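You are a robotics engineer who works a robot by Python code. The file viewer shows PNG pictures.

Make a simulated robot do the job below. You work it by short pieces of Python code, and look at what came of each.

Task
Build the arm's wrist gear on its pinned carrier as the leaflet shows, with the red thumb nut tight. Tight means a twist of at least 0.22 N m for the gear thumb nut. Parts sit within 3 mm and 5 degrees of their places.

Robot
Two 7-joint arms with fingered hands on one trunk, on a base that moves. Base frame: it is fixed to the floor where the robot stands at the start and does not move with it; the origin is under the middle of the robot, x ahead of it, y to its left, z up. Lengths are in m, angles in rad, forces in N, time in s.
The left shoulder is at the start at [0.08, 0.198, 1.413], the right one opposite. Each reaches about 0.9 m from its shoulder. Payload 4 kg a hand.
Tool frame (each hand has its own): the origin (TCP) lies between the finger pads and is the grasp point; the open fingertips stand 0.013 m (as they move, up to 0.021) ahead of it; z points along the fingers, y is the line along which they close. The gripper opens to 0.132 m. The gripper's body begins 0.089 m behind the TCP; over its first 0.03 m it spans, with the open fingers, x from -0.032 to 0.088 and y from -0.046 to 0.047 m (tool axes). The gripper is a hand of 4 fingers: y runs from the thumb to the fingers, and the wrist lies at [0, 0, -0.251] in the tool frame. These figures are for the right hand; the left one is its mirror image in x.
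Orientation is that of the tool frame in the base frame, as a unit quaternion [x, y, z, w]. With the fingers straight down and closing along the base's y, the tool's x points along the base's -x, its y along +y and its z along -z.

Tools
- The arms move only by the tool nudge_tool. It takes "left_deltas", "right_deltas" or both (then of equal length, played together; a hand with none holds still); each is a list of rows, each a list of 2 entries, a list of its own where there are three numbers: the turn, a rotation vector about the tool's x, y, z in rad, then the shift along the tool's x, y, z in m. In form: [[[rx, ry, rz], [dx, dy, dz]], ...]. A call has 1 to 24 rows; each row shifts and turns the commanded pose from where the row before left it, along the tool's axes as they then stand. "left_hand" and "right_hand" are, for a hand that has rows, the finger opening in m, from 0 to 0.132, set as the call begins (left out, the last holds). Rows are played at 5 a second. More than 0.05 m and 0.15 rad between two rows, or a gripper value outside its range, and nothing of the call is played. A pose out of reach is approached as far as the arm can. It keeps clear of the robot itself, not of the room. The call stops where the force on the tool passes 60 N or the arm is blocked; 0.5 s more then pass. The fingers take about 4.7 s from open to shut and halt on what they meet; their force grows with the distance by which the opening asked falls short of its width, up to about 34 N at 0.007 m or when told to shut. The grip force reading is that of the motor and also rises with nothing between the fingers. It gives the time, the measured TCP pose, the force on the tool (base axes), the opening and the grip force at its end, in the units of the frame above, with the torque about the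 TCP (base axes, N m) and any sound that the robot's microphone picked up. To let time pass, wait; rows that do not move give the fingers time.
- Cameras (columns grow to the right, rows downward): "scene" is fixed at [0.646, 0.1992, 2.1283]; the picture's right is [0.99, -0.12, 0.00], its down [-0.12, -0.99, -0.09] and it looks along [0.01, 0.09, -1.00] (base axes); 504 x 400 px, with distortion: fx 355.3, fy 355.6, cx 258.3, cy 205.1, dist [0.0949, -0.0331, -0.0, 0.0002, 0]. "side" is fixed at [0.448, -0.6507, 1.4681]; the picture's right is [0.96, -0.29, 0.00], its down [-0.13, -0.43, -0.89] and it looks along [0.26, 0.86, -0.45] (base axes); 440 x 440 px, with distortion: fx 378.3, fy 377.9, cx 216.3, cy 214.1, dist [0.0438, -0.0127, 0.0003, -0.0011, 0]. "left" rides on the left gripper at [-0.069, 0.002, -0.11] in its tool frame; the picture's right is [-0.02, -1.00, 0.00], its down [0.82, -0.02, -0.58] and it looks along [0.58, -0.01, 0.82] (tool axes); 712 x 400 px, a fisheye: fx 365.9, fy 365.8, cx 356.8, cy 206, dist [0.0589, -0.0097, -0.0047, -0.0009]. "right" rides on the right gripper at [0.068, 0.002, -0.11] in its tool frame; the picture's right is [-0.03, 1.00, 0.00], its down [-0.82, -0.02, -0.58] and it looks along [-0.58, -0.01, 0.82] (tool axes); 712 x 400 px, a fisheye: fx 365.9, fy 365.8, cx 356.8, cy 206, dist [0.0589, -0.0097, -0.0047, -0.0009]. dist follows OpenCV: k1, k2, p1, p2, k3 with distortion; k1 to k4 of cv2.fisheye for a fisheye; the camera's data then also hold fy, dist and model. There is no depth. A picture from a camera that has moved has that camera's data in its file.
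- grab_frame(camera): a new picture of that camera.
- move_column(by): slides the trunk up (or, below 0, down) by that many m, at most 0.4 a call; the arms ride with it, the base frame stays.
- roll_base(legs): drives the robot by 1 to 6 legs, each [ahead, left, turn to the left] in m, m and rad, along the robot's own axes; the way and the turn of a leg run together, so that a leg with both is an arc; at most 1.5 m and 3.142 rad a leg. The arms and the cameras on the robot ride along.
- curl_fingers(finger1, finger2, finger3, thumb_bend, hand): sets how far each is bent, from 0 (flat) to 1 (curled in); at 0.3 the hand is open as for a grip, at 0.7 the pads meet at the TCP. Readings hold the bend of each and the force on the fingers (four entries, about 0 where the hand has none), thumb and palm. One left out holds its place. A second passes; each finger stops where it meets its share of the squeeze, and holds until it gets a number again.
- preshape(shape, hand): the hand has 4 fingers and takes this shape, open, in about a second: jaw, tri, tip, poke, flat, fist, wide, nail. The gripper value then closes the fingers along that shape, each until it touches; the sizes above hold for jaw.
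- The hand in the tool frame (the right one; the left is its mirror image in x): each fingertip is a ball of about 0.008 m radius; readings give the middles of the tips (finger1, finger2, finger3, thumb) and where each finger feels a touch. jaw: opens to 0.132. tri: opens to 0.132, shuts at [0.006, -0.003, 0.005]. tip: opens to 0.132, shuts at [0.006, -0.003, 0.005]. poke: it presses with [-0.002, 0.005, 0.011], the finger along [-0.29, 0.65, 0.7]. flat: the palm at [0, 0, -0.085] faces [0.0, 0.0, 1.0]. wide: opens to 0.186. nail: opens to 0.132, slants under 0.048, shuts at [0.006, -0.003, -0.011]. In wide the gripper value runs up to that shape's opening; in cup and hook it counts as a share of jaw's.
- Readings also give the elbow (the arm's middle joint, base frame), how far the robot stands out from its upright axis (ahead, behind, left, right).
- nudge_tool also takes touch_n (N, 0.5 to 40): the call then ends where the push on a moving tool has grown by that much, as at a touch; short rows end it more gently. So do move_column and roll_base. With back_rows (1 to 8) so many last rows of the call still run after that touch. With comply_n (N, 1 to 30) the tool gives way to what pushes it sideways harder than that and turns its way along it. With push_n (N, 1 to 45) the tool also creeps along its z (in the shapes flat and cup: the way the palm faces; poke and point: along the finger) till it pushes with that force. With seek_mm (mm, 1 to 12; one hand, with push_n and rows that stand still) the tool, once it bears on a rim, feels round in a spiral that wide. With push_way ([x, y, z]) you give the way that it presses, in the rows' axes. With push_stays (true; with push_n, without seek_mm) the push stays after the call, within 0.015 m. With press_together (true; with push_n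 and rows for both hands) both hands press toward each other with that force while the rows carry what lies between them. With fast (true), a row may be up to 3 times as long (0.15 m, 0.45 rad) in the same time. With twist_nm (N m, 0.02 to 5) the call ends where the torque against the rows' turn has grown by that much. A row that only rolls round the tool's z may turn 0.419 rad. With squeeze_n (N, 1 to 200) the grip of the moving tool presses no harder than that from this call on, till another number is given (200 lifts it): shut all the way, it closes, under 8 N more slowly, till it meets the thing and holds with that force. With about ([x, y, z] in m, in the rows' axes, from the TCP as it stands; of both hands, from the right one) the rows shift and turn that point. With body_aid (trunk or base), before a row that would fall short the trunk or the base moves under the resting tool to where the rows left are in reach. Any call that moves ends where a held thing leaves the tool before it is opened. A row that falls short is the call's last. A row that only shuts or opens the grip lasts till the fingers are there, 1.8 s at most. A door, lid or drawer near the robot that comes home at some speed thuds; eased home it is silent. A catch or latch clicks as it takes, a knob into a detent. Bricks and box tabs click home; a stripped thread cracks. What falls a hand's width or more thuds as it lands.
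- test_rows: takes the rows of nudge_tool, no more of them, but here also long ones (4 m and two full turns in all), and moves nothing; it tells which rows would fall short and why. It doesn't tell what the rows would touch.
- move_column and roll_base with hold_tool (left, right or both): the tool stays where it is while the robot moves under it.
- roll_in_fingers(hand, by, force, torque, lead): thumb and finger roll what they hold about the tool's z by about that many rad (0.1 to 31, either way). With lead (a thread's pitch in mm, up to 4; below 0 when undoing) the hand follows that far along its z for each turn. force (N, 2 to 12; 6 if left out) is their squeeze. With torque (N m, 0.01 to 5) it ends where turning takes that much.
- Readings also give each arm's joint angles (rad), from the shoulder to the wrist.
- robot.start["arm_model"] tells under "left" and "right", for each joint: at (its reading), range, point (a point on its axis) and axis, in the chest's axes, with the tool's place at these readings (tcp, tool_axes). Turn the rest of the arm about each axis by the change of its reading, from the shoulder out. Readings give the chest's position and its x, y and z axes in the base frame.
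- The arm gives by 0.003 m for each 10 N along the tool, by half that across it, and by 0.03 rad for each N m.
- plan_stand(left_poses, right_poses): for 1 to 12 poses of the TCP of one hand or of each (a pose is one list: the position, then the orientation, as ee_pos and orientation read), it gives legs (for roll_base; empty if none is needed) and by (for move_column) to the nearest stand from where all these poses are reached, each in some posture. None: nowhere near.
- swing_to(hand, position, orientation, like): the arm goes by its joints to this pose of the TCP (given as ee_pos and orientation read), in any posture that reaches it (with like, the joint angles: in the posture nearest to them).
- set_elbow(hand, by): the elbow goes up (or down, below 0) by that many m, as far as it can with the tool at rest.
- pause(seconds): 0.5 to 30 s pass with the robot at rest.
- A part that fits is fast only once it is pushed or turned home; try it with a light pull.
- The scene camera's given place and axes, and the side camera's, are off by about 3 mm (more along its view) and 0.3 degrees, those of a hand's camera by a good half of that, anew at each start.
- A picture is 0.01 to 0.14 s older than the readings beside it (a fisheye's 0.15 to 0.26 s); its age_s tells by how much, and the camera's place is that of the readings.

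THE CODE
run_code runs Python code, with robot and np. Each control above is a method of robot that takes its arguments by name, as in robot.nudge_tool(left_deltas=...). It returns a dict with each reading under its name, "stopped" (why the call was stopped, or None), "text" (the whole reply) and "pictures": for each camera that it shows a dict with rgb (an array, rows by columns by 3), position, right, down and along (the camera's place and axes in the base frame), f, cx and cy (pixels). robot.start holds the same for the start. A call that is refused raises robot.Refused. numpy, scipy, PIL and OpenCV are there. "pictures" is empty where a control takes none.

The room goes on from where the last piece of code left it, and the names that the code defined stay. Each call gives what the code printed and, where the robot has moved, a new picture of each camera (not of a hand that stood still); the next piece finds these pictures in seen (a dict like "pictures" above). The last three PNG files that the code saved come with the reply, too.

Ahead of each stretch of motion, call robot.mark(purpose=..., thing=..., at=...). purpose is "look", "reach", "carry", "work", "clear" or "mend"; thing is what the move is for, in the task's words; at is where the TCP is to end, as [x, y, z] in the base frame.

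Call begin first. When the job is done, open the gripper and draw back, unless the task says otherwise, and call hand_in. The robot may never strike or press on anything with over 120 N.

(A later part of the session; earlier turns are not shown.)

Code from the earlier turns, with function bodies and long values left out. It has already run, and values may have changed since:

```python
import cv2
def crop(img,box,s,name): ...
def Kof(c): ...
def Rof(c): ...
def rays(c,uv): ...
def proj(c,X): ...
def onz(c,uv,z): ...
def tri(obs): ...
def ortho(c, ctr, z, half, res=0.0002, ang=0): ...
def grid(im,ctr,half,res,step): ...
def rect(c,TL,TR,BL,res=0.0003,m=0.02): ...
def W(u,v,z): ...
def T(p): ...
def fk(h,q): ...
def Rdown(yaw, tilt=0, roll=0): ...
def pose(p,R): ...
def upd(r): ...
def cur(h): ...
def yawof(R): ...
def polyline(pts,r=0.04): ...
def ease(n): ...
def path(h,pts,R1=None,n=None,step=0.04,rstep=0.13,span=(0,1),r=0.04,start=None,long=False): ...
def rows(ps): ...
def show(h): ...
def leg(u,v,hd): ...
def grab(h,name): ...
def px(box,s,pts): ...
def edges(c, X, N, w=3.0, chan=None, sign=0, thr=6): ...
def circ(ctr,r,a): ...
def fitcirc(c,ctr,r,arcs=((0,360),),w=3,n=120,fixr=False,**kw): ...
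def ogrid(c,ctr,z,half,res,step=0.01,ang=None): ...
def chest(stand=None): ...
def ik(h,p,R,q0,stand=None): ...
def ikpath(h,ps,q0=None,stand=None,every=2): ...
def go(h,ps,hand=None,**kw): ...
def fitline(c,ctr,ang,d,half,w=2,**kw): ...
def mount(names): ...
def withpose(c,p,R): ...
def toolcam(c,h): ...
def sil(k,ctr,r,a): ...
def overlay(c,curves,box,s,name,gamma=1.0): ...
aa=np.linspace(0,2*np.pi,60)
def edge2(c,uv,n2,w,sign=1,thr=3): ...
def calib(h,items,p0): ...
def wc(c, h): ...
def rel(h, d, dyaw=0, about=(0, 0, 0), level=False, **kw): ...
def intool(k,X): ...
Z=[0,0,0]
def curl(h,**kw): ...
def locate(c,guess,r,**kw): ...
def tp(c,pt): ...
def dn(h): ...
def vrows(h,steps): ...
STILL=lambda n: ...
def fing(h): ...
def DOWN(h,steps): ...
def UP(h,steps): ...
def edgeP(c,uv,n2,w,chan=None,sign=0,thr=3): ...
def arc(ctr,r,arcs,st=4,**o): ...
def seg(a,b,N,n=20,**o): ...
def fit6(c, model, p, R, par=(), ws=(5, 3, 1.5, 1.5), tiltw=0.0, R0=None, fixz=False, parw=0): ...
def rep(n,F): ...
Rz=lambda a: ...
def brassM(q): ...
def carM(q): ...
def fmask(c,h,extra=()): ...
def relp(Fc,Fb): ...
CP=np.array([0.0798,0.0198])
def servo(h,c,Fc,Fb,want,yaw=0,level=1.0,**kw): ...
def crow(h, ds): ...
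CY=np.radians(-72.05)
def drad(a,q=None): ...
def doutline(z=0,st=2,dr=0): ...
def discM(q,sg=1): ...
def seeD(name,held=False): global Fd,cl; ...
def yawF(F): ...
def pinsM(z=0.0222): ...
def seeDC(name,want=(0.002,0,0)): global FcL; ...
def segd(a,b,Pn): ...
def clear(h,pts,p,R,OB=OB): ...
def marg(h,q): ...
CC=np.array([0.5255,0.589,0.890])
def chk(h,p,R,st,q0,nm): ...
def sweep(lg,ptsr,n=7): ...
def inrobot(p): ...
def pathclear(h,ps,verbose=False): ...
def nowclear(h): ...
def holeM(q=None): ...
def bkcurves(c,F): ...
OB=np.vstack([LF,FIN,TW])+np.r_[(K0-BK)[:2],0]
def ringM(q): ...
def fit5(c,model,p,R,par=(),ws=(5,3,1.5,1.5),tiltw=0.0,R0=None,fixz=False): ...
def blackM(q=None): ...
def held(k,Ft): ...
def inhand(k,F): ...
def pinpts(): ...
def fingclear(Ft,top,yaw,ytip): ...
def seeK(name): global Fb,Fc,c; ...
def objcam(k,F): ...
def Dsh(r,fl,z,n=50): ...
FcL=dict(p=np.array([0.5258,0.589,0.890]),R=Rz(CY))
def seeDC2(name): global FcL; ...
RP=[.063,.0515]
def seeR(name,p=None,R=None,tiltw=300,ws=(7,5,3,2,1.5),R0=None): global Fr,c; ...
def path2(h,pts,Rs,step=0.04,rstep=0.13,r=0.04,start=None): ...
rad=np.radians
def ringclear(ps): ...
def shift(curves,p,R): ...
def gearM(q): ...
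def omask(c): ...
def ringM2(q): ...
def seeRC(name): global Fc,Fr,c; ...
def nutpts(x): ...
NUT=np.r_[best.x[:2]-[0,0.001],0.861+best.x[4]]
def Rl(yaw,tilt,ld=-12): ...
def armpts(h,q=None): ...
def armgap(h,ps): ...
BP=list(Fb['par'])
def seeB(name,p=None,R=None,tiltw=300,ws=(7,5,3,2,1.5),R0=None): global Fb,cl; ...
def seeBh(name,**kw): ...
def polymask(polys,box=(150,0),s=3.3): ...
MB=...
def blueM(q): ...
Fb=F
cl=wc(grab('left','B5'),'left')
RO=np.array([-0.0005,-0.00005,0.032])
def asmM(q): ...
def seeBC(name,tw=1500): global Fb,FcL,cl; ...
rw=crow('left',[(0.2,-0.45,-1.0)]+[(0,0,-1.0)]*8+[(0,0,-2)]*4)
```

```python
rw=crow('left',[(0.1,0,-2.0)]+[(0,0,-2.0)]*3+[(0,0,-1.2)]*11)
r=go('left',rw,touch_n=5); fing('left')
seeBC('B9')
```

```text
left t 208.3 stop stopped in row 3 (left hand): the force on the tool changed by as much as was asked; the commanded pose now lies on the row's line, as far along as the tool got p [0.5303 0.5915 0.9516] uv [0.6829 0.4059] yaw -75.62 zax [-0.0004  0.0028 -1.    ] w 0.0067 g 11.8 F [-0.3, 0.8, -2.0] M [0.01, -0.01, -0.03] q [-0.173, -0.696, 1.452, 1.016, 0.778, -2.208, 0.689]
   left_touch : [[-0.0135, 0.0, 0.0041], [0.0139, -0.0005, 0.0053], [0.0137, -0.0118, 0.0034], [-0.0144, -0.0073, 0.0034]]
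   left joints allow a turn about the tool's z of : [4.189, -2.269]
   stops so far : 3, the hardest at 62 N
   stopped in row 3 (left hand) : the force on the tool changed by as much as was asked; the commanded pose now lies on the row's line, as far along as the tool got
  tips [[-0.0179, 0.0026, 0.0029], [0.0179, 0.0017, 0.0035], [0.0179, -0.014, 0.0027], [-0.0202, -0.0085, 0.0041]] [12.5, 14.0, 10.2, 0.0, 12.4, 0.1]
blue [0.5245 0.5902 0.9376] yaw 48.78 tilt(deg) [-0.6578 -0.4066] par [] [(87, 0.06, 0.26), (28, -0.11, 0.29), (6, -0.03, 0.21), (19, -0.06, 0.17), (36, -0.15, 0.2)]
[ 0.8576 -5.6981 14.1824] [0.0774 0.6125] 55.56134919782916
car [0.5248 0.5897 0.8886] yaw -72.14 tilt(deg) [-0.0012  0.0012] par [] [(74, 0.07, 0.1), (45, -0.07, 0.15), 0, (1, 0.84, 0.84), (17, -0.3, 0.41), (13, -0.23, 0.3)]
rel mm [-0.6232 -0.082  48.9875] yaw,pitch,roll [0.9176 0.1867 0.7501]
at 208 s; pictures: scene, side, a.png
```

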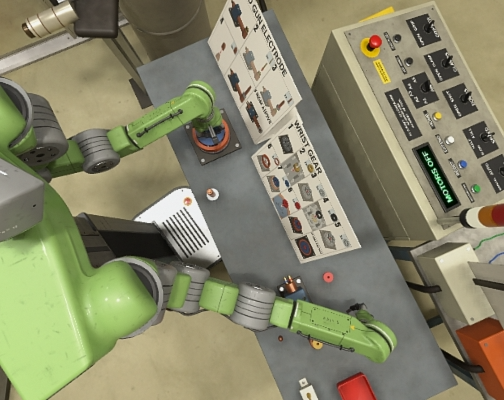

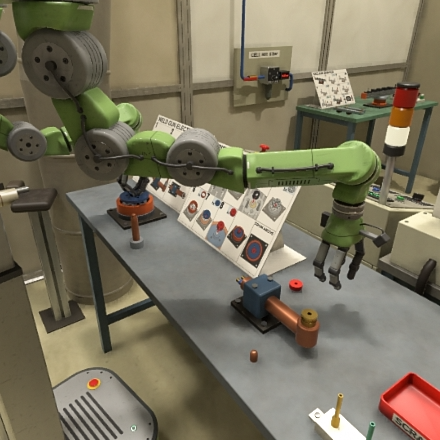

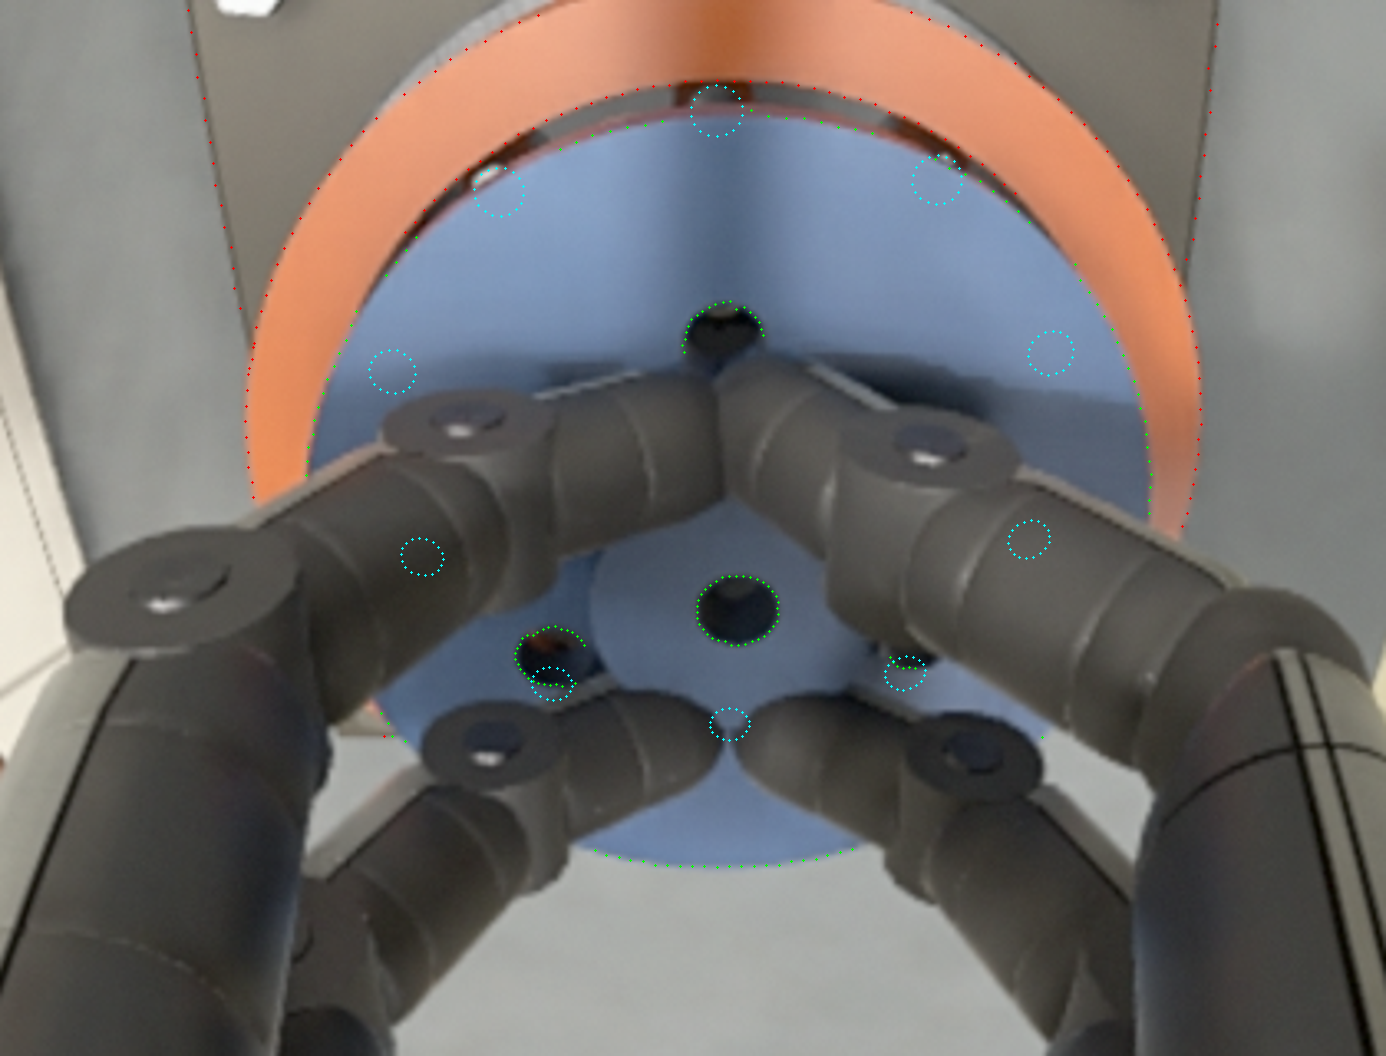

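```python
p,R=cur('left')
rv=R.inv().apply(Rz(CY).apply(rad(np.array([-0.6,-0.15,-0.6]))))
rw=crow('left',[(0.1,0,-1.0)]*2+[(0,0,-1.0)]*6)
for i in range(2): rw[i][0]=list(map(float,rv/2))
r=go('left',rw,touch_n=8,about=list(map(float,Fb['tp']))); fing('left')
seeBC('B10')
```

```text
left t 210.2 stop None p [0.5301 0.5902 0.945 ] uv [0.6823 0.4047] yaw -76.10 zax [-0.0097 -0.0026 -0.9999] w 0.0067 g 12.2 F [1.7, 1.2, -1.3] M [-0.01, -0.05, 0.01] q [-0.173, -0.681, 1.435, 1.0, 0.775, -2.196, 0.674]
   left_touch : [[-0.0142, 0.0, 0.0047], [0.014, 0.0007, 0.0068], [0.0134, -0.0123, 0.0037], [-0.0153, -0.0076, 0.0039]]
   left joints allow a turn about the tool's z of : [4.189, -2.269]
   stops so far : 3, the hardest at 62 N
  tips [[-0.0179, 0.0026, 0.0029], [0.0179, 0.0017, 0.0035], [0.0179, -0.014, 0.0027], [-0.0202, -0.0085, 0.0041]] [12.9, 14.5, 9.9, 0.0, 11.8, 0.1]
blue [0.5246 0.5892 0.931 ] yaw 48.13 tilt(deg) [-0.2341  0.1474] par [] [(98, 0.07, 0.23), (30, -0.02, 0.24), (8, -0.06, 0.1), (19, -0.1, 0.14), (36, -0.37, 0.37)]
[ 0.8233 -5.5206 14.0966] [-0.1436  0.6754] 55.71356095048639
car [0.525  0.5893 0.8888] yaw -71.86 tilt(deg) [-0.0015  0.0045] par [] [(102, 0.02, 0.13), (1, -0.22, 0.22), 0, 0, (16, -0.14, 0.29), (11, -0.48, 0.56)]
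rel mm [ 0.0011 -0.3854 42.1884] yaw,pitch,roll [-0.0055 -0.2082  0.1766]
at 210 s; pictures: scene, left, side, a.png
```

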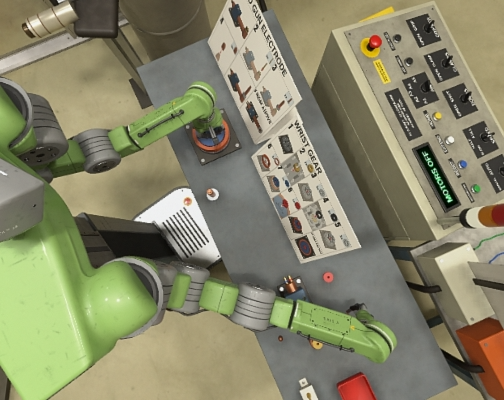

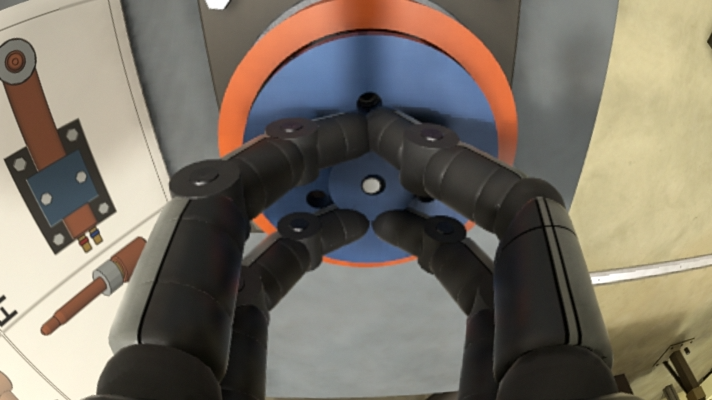

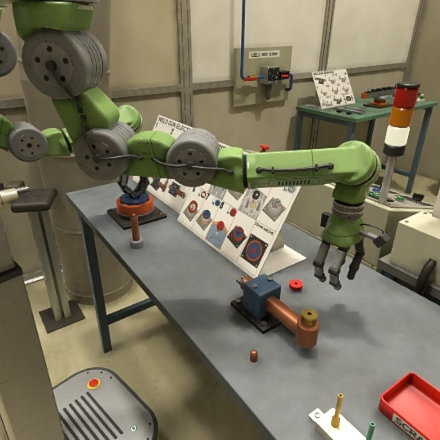

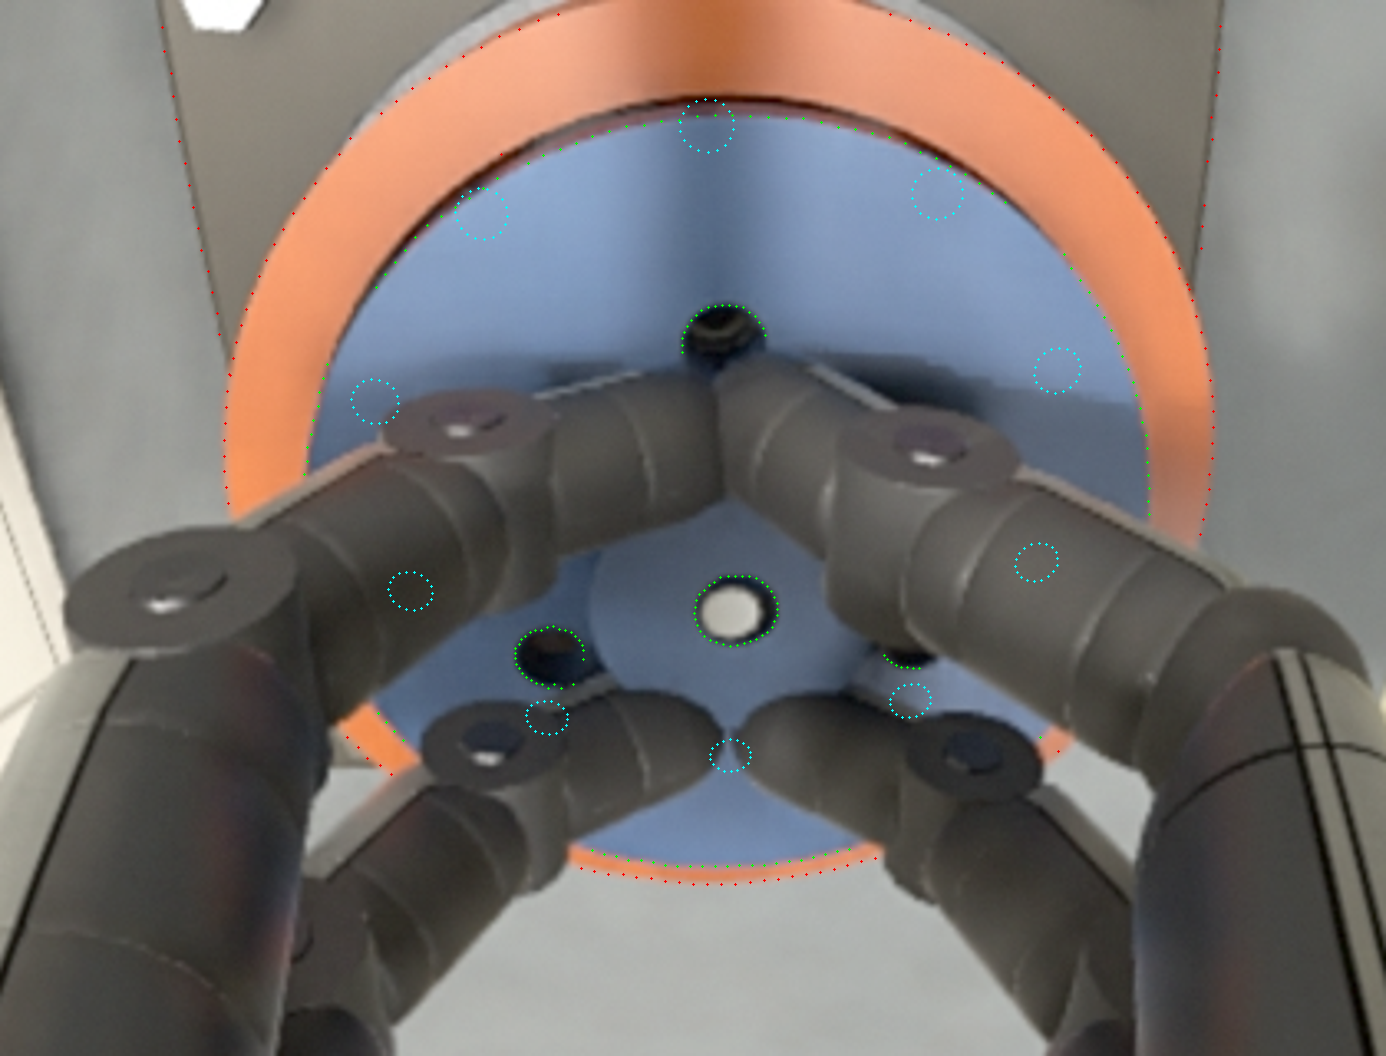

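```python
rw=crow('left',[(-0.05,0.25,-1.0)]+[(0,0,-1.0)]*14)
r=go('left',rw,touch_n=8); fing('left')
seeBC('B11')
```

```text
left t 213.4 stop None p [0.5307 0.5906 0.9323] uv [0.683  0.4049] yaw -76.19 zax [-0.0081 -0.0038 -1.    ] w 0.0067 g 12.3 F [-1.1, 0.5, 5.7] M [-0.07, -0.01, 0.0] q [-0.171, -0.66, 1.395, 0.993, 0.75, -2.154, 0.646]
   left_touch : [[-0.0143, -0.0009, 0.0048], [0.0138, -0.0001, 0.005], [0.0134, -0.0118, 0.0028], [-0.0148, -0.0076, 0.0051]]
   left joints allow a turn about the tool's z of : [4.014, -2.443]
   stops so far : 3, the hardest at 62 N
  tips [[-0.0179, 0.0026, 0.0029], [0.0179, 0.0017, 0.0035], [0.0179, -0.014, 0.0027], [-0.0202, -0.0085, 0.0041]] [12.8, 14.3, 10.9, 0.0, 15.0, 0.1]
blue [0.5249 0.5897 0.9189] yaw 47.78 tilt(deg) [-0.3507  0.2872] par [] [(91, -0.02, 0.33), (32, -0.09, 0.22), (8, -0.65, 0.65), (19, 0.46, 0.56), (13, -0.68, 0.69)]
[ 0.3075 -5.6739 13.2628] [-0.2305  0.7107] 55.95806160812871
car [0.5246 0.5903 0.8885] yaw -71.87 tilt(deg) [-0.0036  0.012 ] par [] [(103, 0.02, 0.17), (45, 0.05, 0.33), 0, 0, (15, -0.28, 0.42), (12, -0.84, 0.84)]
rel mm [ 0.6897  0.0672 30.4122] yaw,pitch,roll [-0.3458 -0.3695  0.2442]
at 213 s; pictures: scene, left, side, a.png
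```

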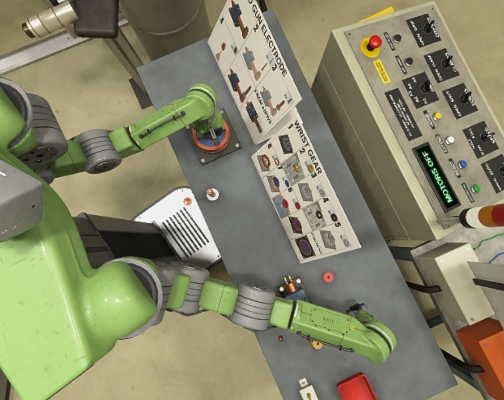

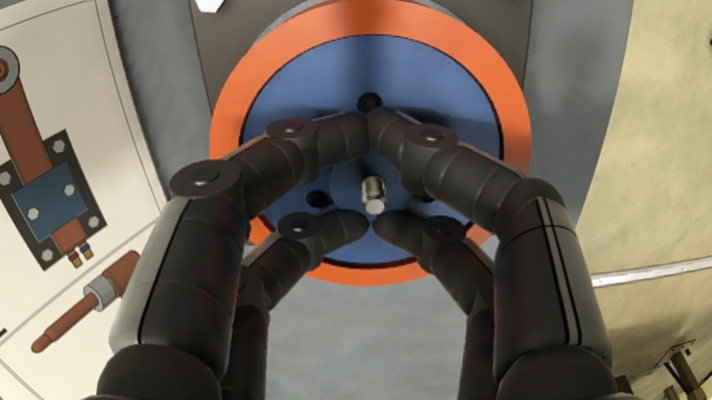

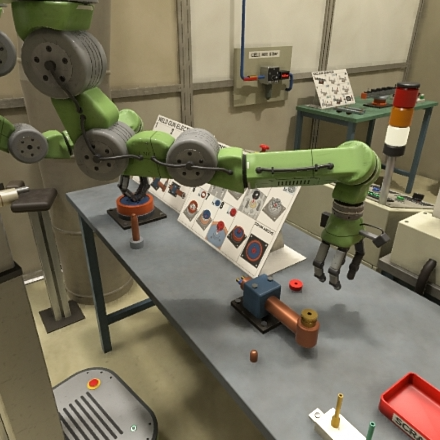

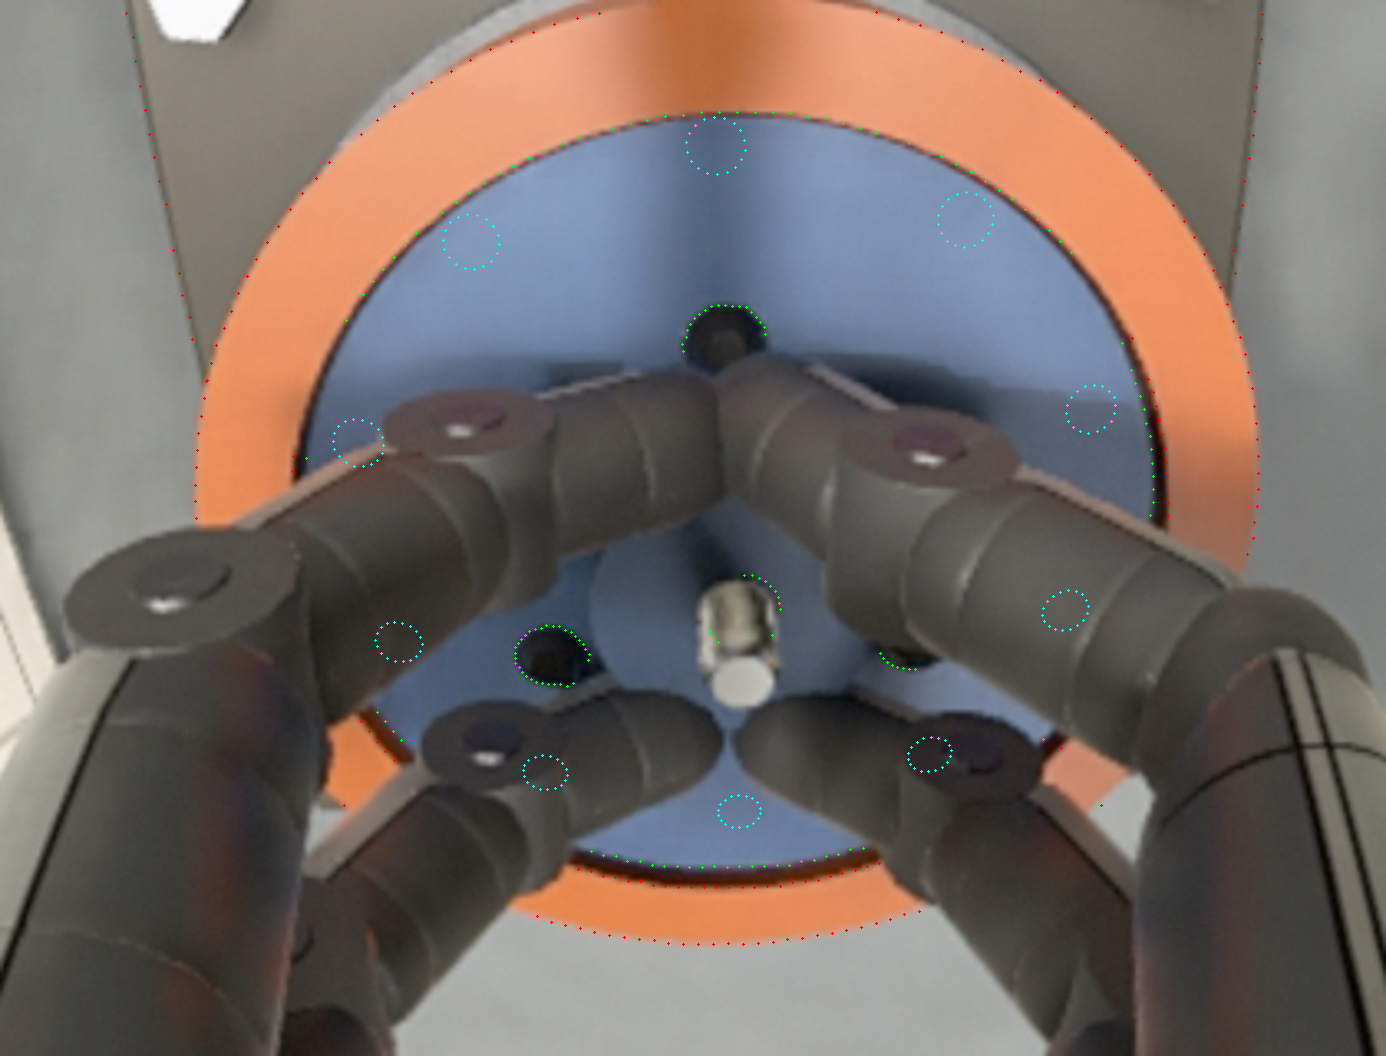

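```python
park=W(0.70,0.64,0.973)
robot.mark(purpose='clear',thing='blue cover',at=list(map(float,park)))
r=go('left',UP('left',[0.001])+STILL(6),hand=0.045); fing('left')
cl=wc(grab('left','B12'),'left')
FcL=fit6(fmask(cl,'left'),asmM,CC,Rz(CY),ws=(6,4,3,2,1.5),tiltw=500,R0=Rz(0)); rep('car',FcL)
def blueS(q):
    ro,rh,ru,hu,rb=BP
    return [arc([.026*np.cos(a),.026*np.sin(a),0],rh,((0,360),),10,chan=[0,0,1],sign=1,thr=3) for a in rad([0,120,240])]+[arc([0,0,0],ro,((0,360),),2,chan=[0,0,1],sign=-1,thr=6)]
F=fit6(fmask(cl,'left'),blueS,FcL['p']+[0,0,0.03],Rz(CY),ws=(3,2,1.5),tiltw=100,R0=Rz(0)); rep('blue',F); relp(FcL,F)
overlay(cl,[FcL['e'],F['e']],(150,0,570,320),3.3,'a.png',0.7)
```

```text
left t 215.3 stop None p [0.5314 0.59   0.9347] uv [0.6835 0.4041] yaw -76.03 zax [ 0.  0. -1.] w 0.049 g 0.1 F [0.4, 1.2, 8.5] M [0.13, 0.03, -0.06] q [-0.173, -0.663, 1.398, 1.0, 0.747, -2.152, 0.648]
   left_mean force : [0.53, 1.69, 6.94]
   left_touch : [[-0.0195, 0.0344, 0.0143], [0.0179, 0.0329, 0.0144], [0.018, -0.0371, 0.0152], None]
   right_mean force : [0.12, -0.09, -0.06]
   left joints allow a turn about the tool's z of : [4.014, -2.443]
   stops so far : 3, the hardest at 62 N
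  tips [[-0.0175, 0.0338, 0.0062], [0.018, 0.032, 0.0064], [0.0178, -0.0368, 0.0052], [-0.0179, -0.0307, 0.0049]] [2.1, 2.7, 4.4, 0.1, 0.0, 0.0]
car [0.5248 0.5888 0.8889] yaw -71.96 tilt(deg) [-0.0041  0.0413] par [] [(97, 0.11, 0.23), (105, -0.07, 0.15), 0, 0, (15, -0.29, 0.29), (12, -0.74, 0.74)]
blue [0.5248 0.5888 0.9188] yaw -72.09 tilt(deg) [-0.0087  0.2748] par [] [(36, -0.2, 0.21), (36, -0.21, 0.24), (25, -0.51, 0.54), (106, 0.02, 0.18)]
rel mm [ 0.0328 -0.0045 29.8825] yaw,pitch,roll [-0.1301 -0.2234 -0.068 ]
at 215 s; pictures: scene, left, side, a.png
```

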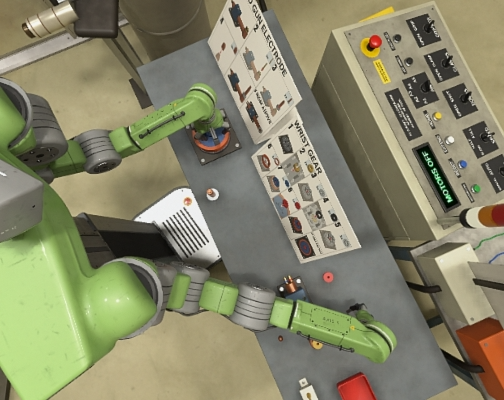

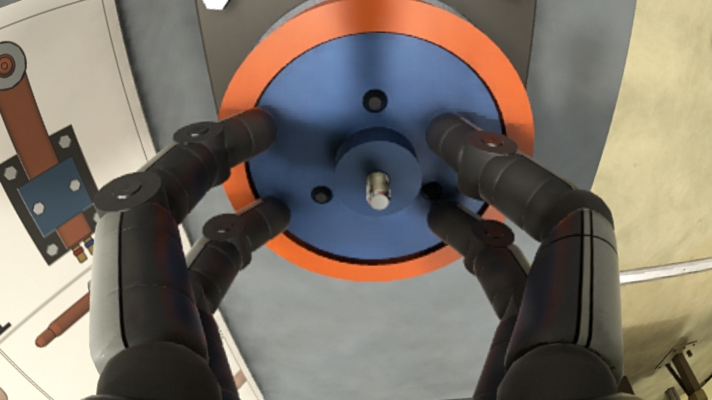

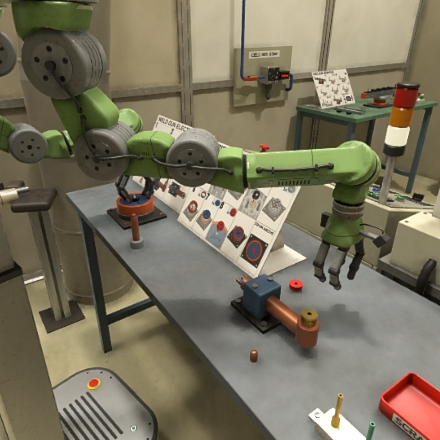

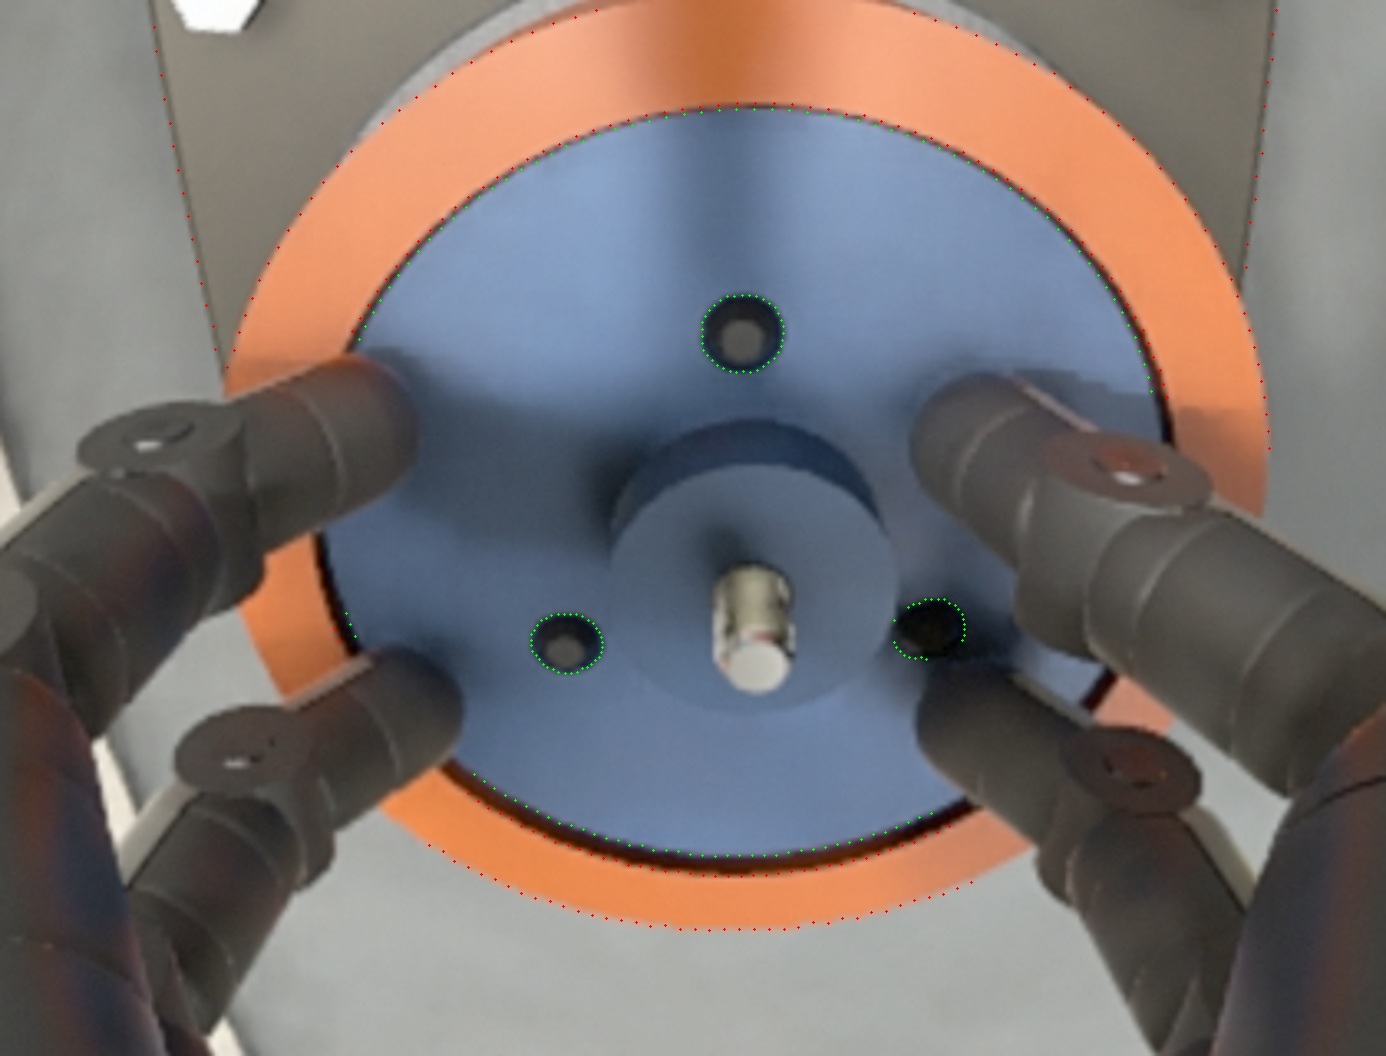

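```python
p,R=cur('left')
ps=path('left',[p+[0,0,0.038],W(0.70,0.50,0.973),park],R,r=0.015,step=0.035); 
ps=[ps[0],(p+[0,0,0.006],R)]+ps[1:]
print([T(a[0]).round(3).tolist() for a in ps[:6]]); pathclear('left',ps)
t=robot.test_rows(left_deltas=rows(ps))['text']; print(t); assert t.startswith('every')
r=go('left',ps); fing('left')
# nut and leaflet from the right hand's picture
c=wc(grab('right','N1'),'right')
NP_=[0.0173,0.0124,0.00435]
def nutM(q): return [arc([0,0,0],q[0],((0,360),),6,chan=[1,0,0],sign=-1,thr=4),arc([0,0,0],q[2],((0,360),),12,chan=[1,0,0],sign=1,thr=4)]
Fn=fit5(c,lambda q:nutM(NP_),NUT,Rz(0),ws=(6,4,3,2,1.5),tiltw=2000,R0=Rz(0),fixz=True); rep('nut',Fn); print(T(Fn['p']))
Tb=np.array([T(o) for o in OB]); sel=(Tb[:,1]<-0.12)&(Tb[:,1]>-0.16)&(Tb[:,0]>0.76)
overlay(c,[Fn['e'],proj(c,OB[sel])],(150,150,570,400),3.3,'a.png',0.8)
```

```text
[[0.684, 0.404, 0.935], [0.684, 0.404, 0.941], [0.684, 0.404, 0.946], [0.684, 0.407, 0.968], [0.69, 0.439, 0.973], [0.695, 0.472, 0.973]]
q [ 0.4  -0.19  1.23  0.77  0.83 -2.27  0.16] err 0.0 {'up': 0.418, 'fore': 0.225, 'wr': 0.19, 'hand': 0.161, 'cam': 0.167, 'fing': 0.114}
every row is in reach
left fingertips at the last pose, as now bent (base frame): [[0.514, 0.811, 0.962], [0.504, 0.845, 0.962], [0.438, 0.829, 0.962], [0.451, 0.796, 0.963]]
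left t 218.6 stop None p [0.4769 0.8203 0.9669] uv [0.7004 0.6402] yaw -76.19 zax [-0.0081 -0.0038 -1.    ] w 0.0459 g 0.0 F [-0.2, -0.5, 0.7] M [0.01, -0.01, 0.0] q [0.394, -0.187, 1.244, 0.74, 0.817, -2.269, 0.152]
   left joints allow a turn about the tool's z of : [3.491, -2.967]
   stops so far : 3, the hardest at 62 N
  tips [[-0.0183, 0.0308, 0.0052], [0.018, 0.0298, 0.0052], [0.0182, -0.0296, 0.005], [-0.019, -0.0307, 0.0058]] [0.1, 0.1, 0.0, 0.1, 0.0, 0.0]
nut [0.8709 0.048  0.8734] yaw 0.00 tilt(deg) [-0.      0.0006] par [] [(59, 0.16, 0.17), (30, 0.61, 0.61)]
[ 0.8454 -0.2146  0.8734]
at 219 s; pictures: scene, left, side, a.png
```

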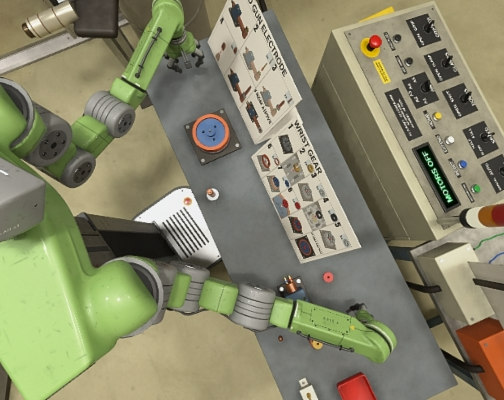

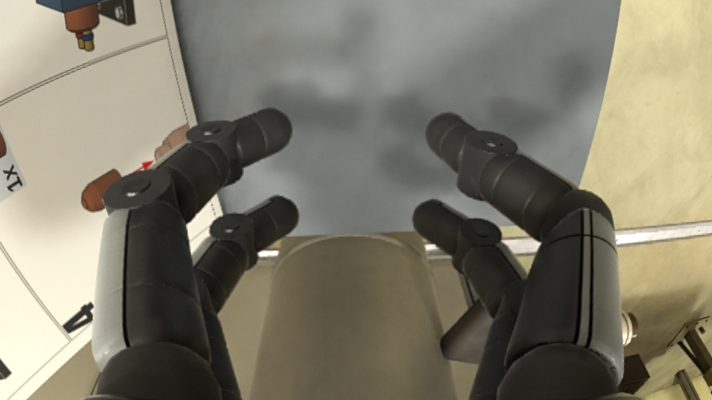

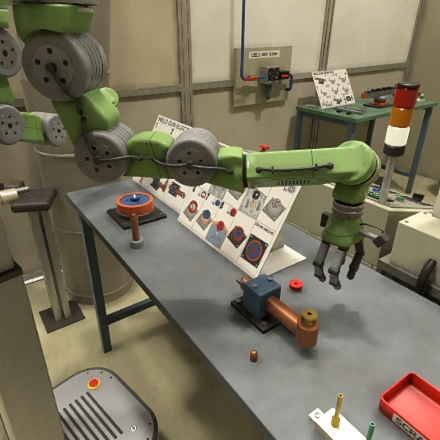

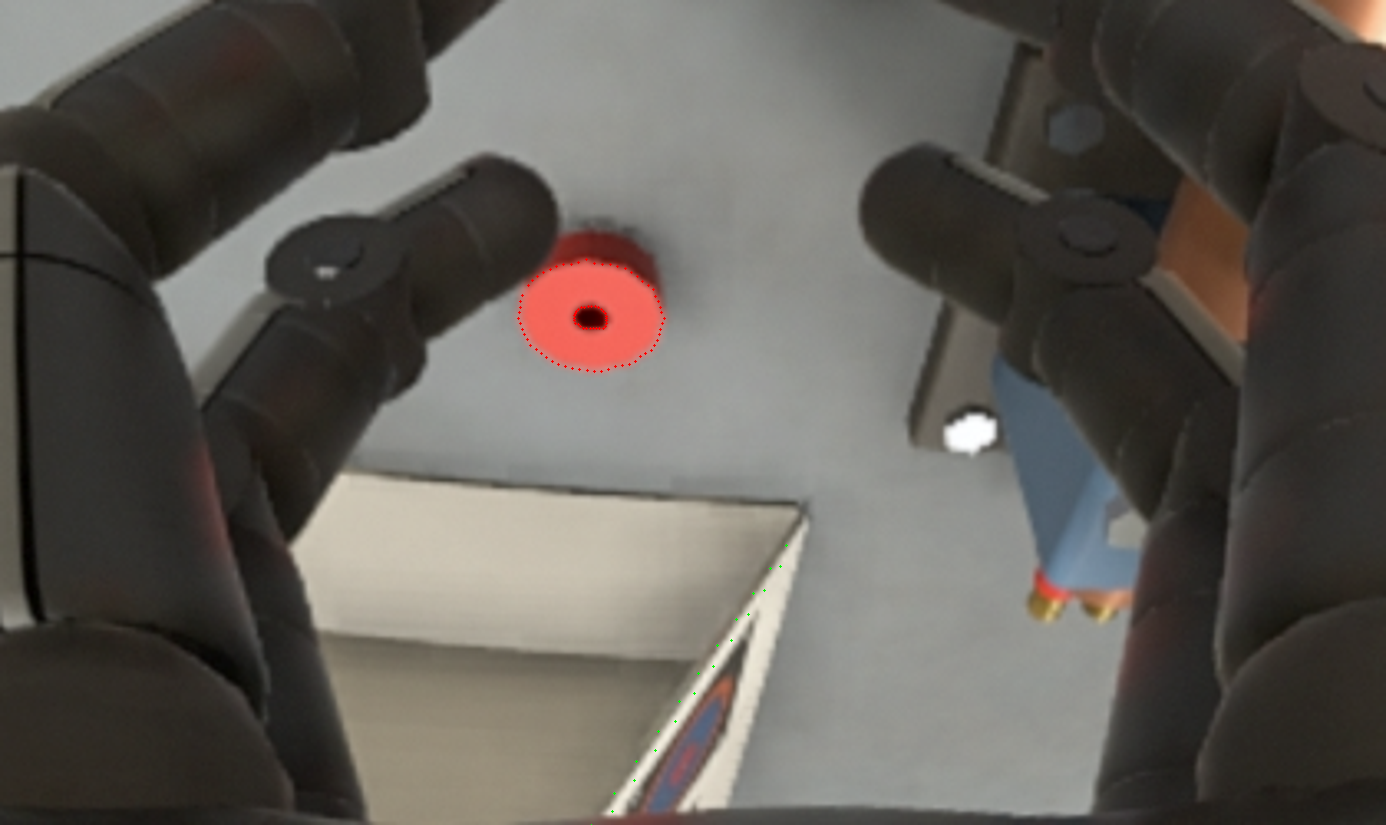

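```python
p,R=cur('right'); pt,Rt=c['tcp']
NUT=Fn['p']+[0,0.0005,0]; tg=NUT+[0,0,0.024]+(p-pt)
ps=path('right',[W(0.845,-0.245,0.925),tg],Rdown(rad(128.7)),step=0.03,r=0.04); pathclear('right',ps)
t=robot.test_rows(right_deltas=rows(ps))['text']; print(t); assert t.startswith('every')
robot.mark(purpose='reach',thing='red thumb nut',at=[float(NUT[0]),float(NUT[1]),0.874])
r=go('right',ps,hand=0.028); fing('right')
def nut12(q):
    ri,h,rb=q; out=[]; X=[];N=[]
    for a in np.arange(12)*np.pi/6:
        n=np.array([np.cos(a),np.sin(a),0]); t=np.array([-n[1],n[0],0])
        for s in np.linspace(-0.0035,0.0035,8): X.append(ri*n+s*t); N.append(n)
    return [(np.array(X),np.array(N),dict(chan=[1,0,0],sign=-1,thr=4)),arc([0,0,0],rb,((0,360),),10,chan=[1,0,0],sign=1,thr=4)]
NP_=[0.017,0.0124,0.0045]
def seeN(name,p=None,R=None,tiltw=1000,ws=(7,5,3,2,1.5),R0=None,mask=None):
    global c,Fn
    c=wc(grab('right',name),'right')
    if p is None: p,R=Fn['p'],Fn['R']
    Fn=fit6(fmask(c,'right') if mask is None else dict(c,mask=mask),lambda q:nut12(NP_),p,R,ws=ws,tiltw=tiltw,R0=R0 if R0 is not None else R); rep('nut',Fn)
    pt,Rt=c['tcp']; Fn['tp']=Rt.inv().apply(Fn['p']-pt); Fn['tR']=Rt.inv()*Fn['R']
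    print('nut in tool mm',(Fn['tp']*1e3).round(2),'axis in tool',np.degrees(Fn['tR'].apply([0,0,-1.])[:2]).round(2),'x in tool',np.degrees(np.arctan2(*Fn['tR'].apply([1.,0,0])[1::-1])).round(2))
    overlay(c,[Fn['e']],(230,50,490,270),5,'a.png',0.7)
seeN('N2',NUT,Rz(rad(128.7)))
```

```text
q [ 0.69  0.03  1.05  0.48  2.53  1.9  -1.46] err 0.0 {'up': 0.272, 'fore': 0.063, 'wr': 0.035, 'hand': 0.027, 'cam': 0.12, 'fing': 0.068}
every row is in reach
right fingertips at the last pose, as now bent (base frame): [[0.862, 0.017, 0.893], [0.839, 0.045, 0.893], [0.88, 0.078, 0.893], [0.903, 0.049, 0.893]]
right t 220.4 stop None p [0.8707 0.0482 0.8964] uv [ 0.8453 -0.2144] yaw 129.07 zax [ 0.0018 -0.0009 -1.    ] w 0.0271 g 0.1 F [-0.2, 0.4, -0.8] M [-0.02, 0.0, -0.01] q [0.695, 0.026, 1.038, 0.49, 2.545, 1.88, -1.461]
   right joints allow a turn about the tool's z of : [4.538, -1.571]
   stops so far : 3, the hardest at 62 N
  tips [[0.0182, 0.0219, 0.0057], [-0.0186, 0.0207, 0.0047], [-0.0181, -0.0229, 0.0051], [0.0193, -0.0218, 0.005]] [0.0, 0.1, 0.1, 0.1, 0.0, 0.1]
nut [0.8691 0.0463 0.8723] yaw 128.74 tilt(deg) [-0.0003 -0.0009] par [] [(66, -0.07, 0.26), (36, 0.52, 0.52)]
nut in tool mm [ 0.95  2.24 24.8 ] axis in tool [-0.03  0.07] x in tool -179.74
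at 220 s; pictures: scene, right, side, a.png
```

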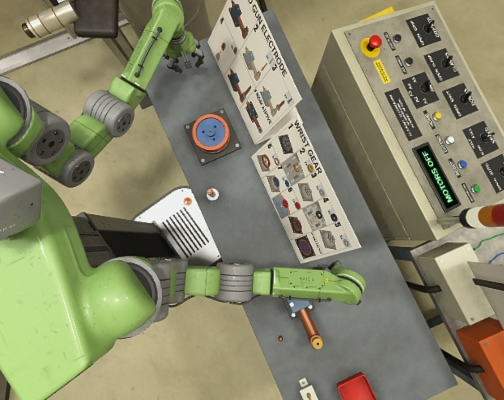

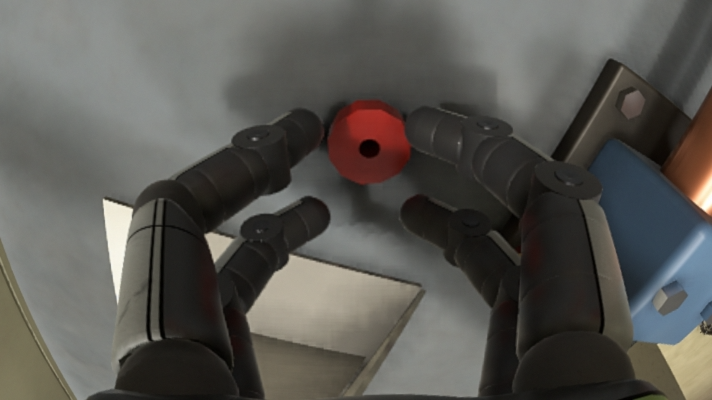

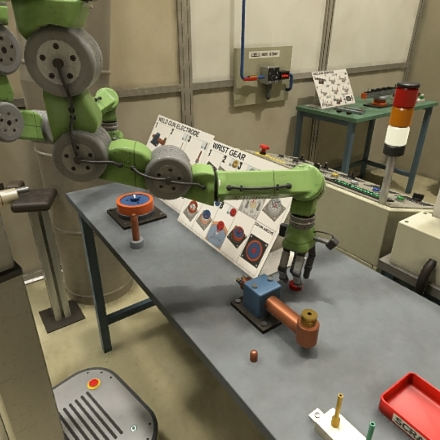

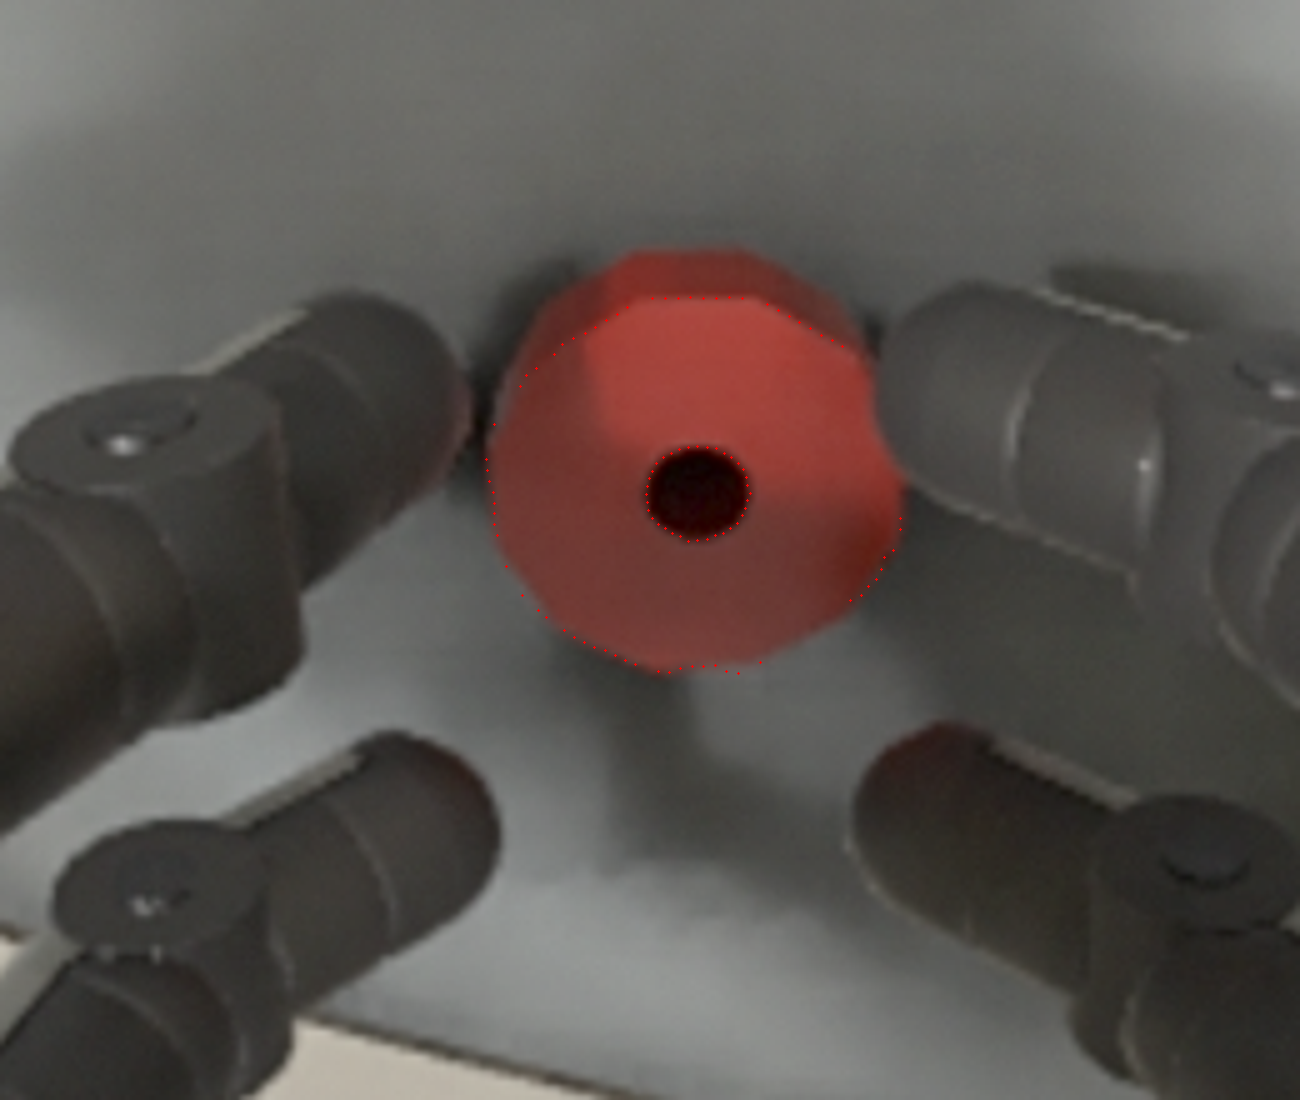

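```python
rw=[[Z,[0.0005,0.0011,0.003]],[Z,[0.0004,0.001,0.004]]]+[[Z,[0,0,0.004]]]*2+[[Z,[0,0,0.003]],[Z,[0,0,0.002]],[Z,[0,0,0.001]],[Z,[0,0,0.001]]]
r=go('right',rw,touch_n=2.5); fing('right')
seeN('N3')
```

```text
right t 222.4 stop None p [0.8708 0.0467 0.8767] uv [ 0.8449 -0.2158] yaw 128.92 zax [ 0.0027  0.0009 -1.    ] w 0.0271 g 0.0 F [-0.1, 0.5, -0.2] M [0.02, 0.0, -0.02] q [0.7, 0.051, 0.969, 0.487, 2.576, 1.813, -1.433]
   right joints allow a turn about the tool's z of : [4.538, -1.571]
   stops so far : 3, the hardest at 62 N
  tips [[0.0182, 0.0219, 0.0057], [-0.0186, 0.0207, 0.0047], [-0.0181, -0.0229, 0.0051], [0.0193, -0.0218, 0.005]] [0.0, 0.0, 0.0, 0.0, 0.0, 0.1]
nut [0.8697 0.0472 0.8734] yaw 129.42 tilt(deg) [-0.001   0.0004] par [] [(86, -0.02, 0.14), (36, 0.5, 0.5)]
nut in tool mm [-0.34 -0.    3.26] axis in tool [0.03 0.15] x in tool 179.48
at 222 s; pictures: scene, right, side, a.png
```

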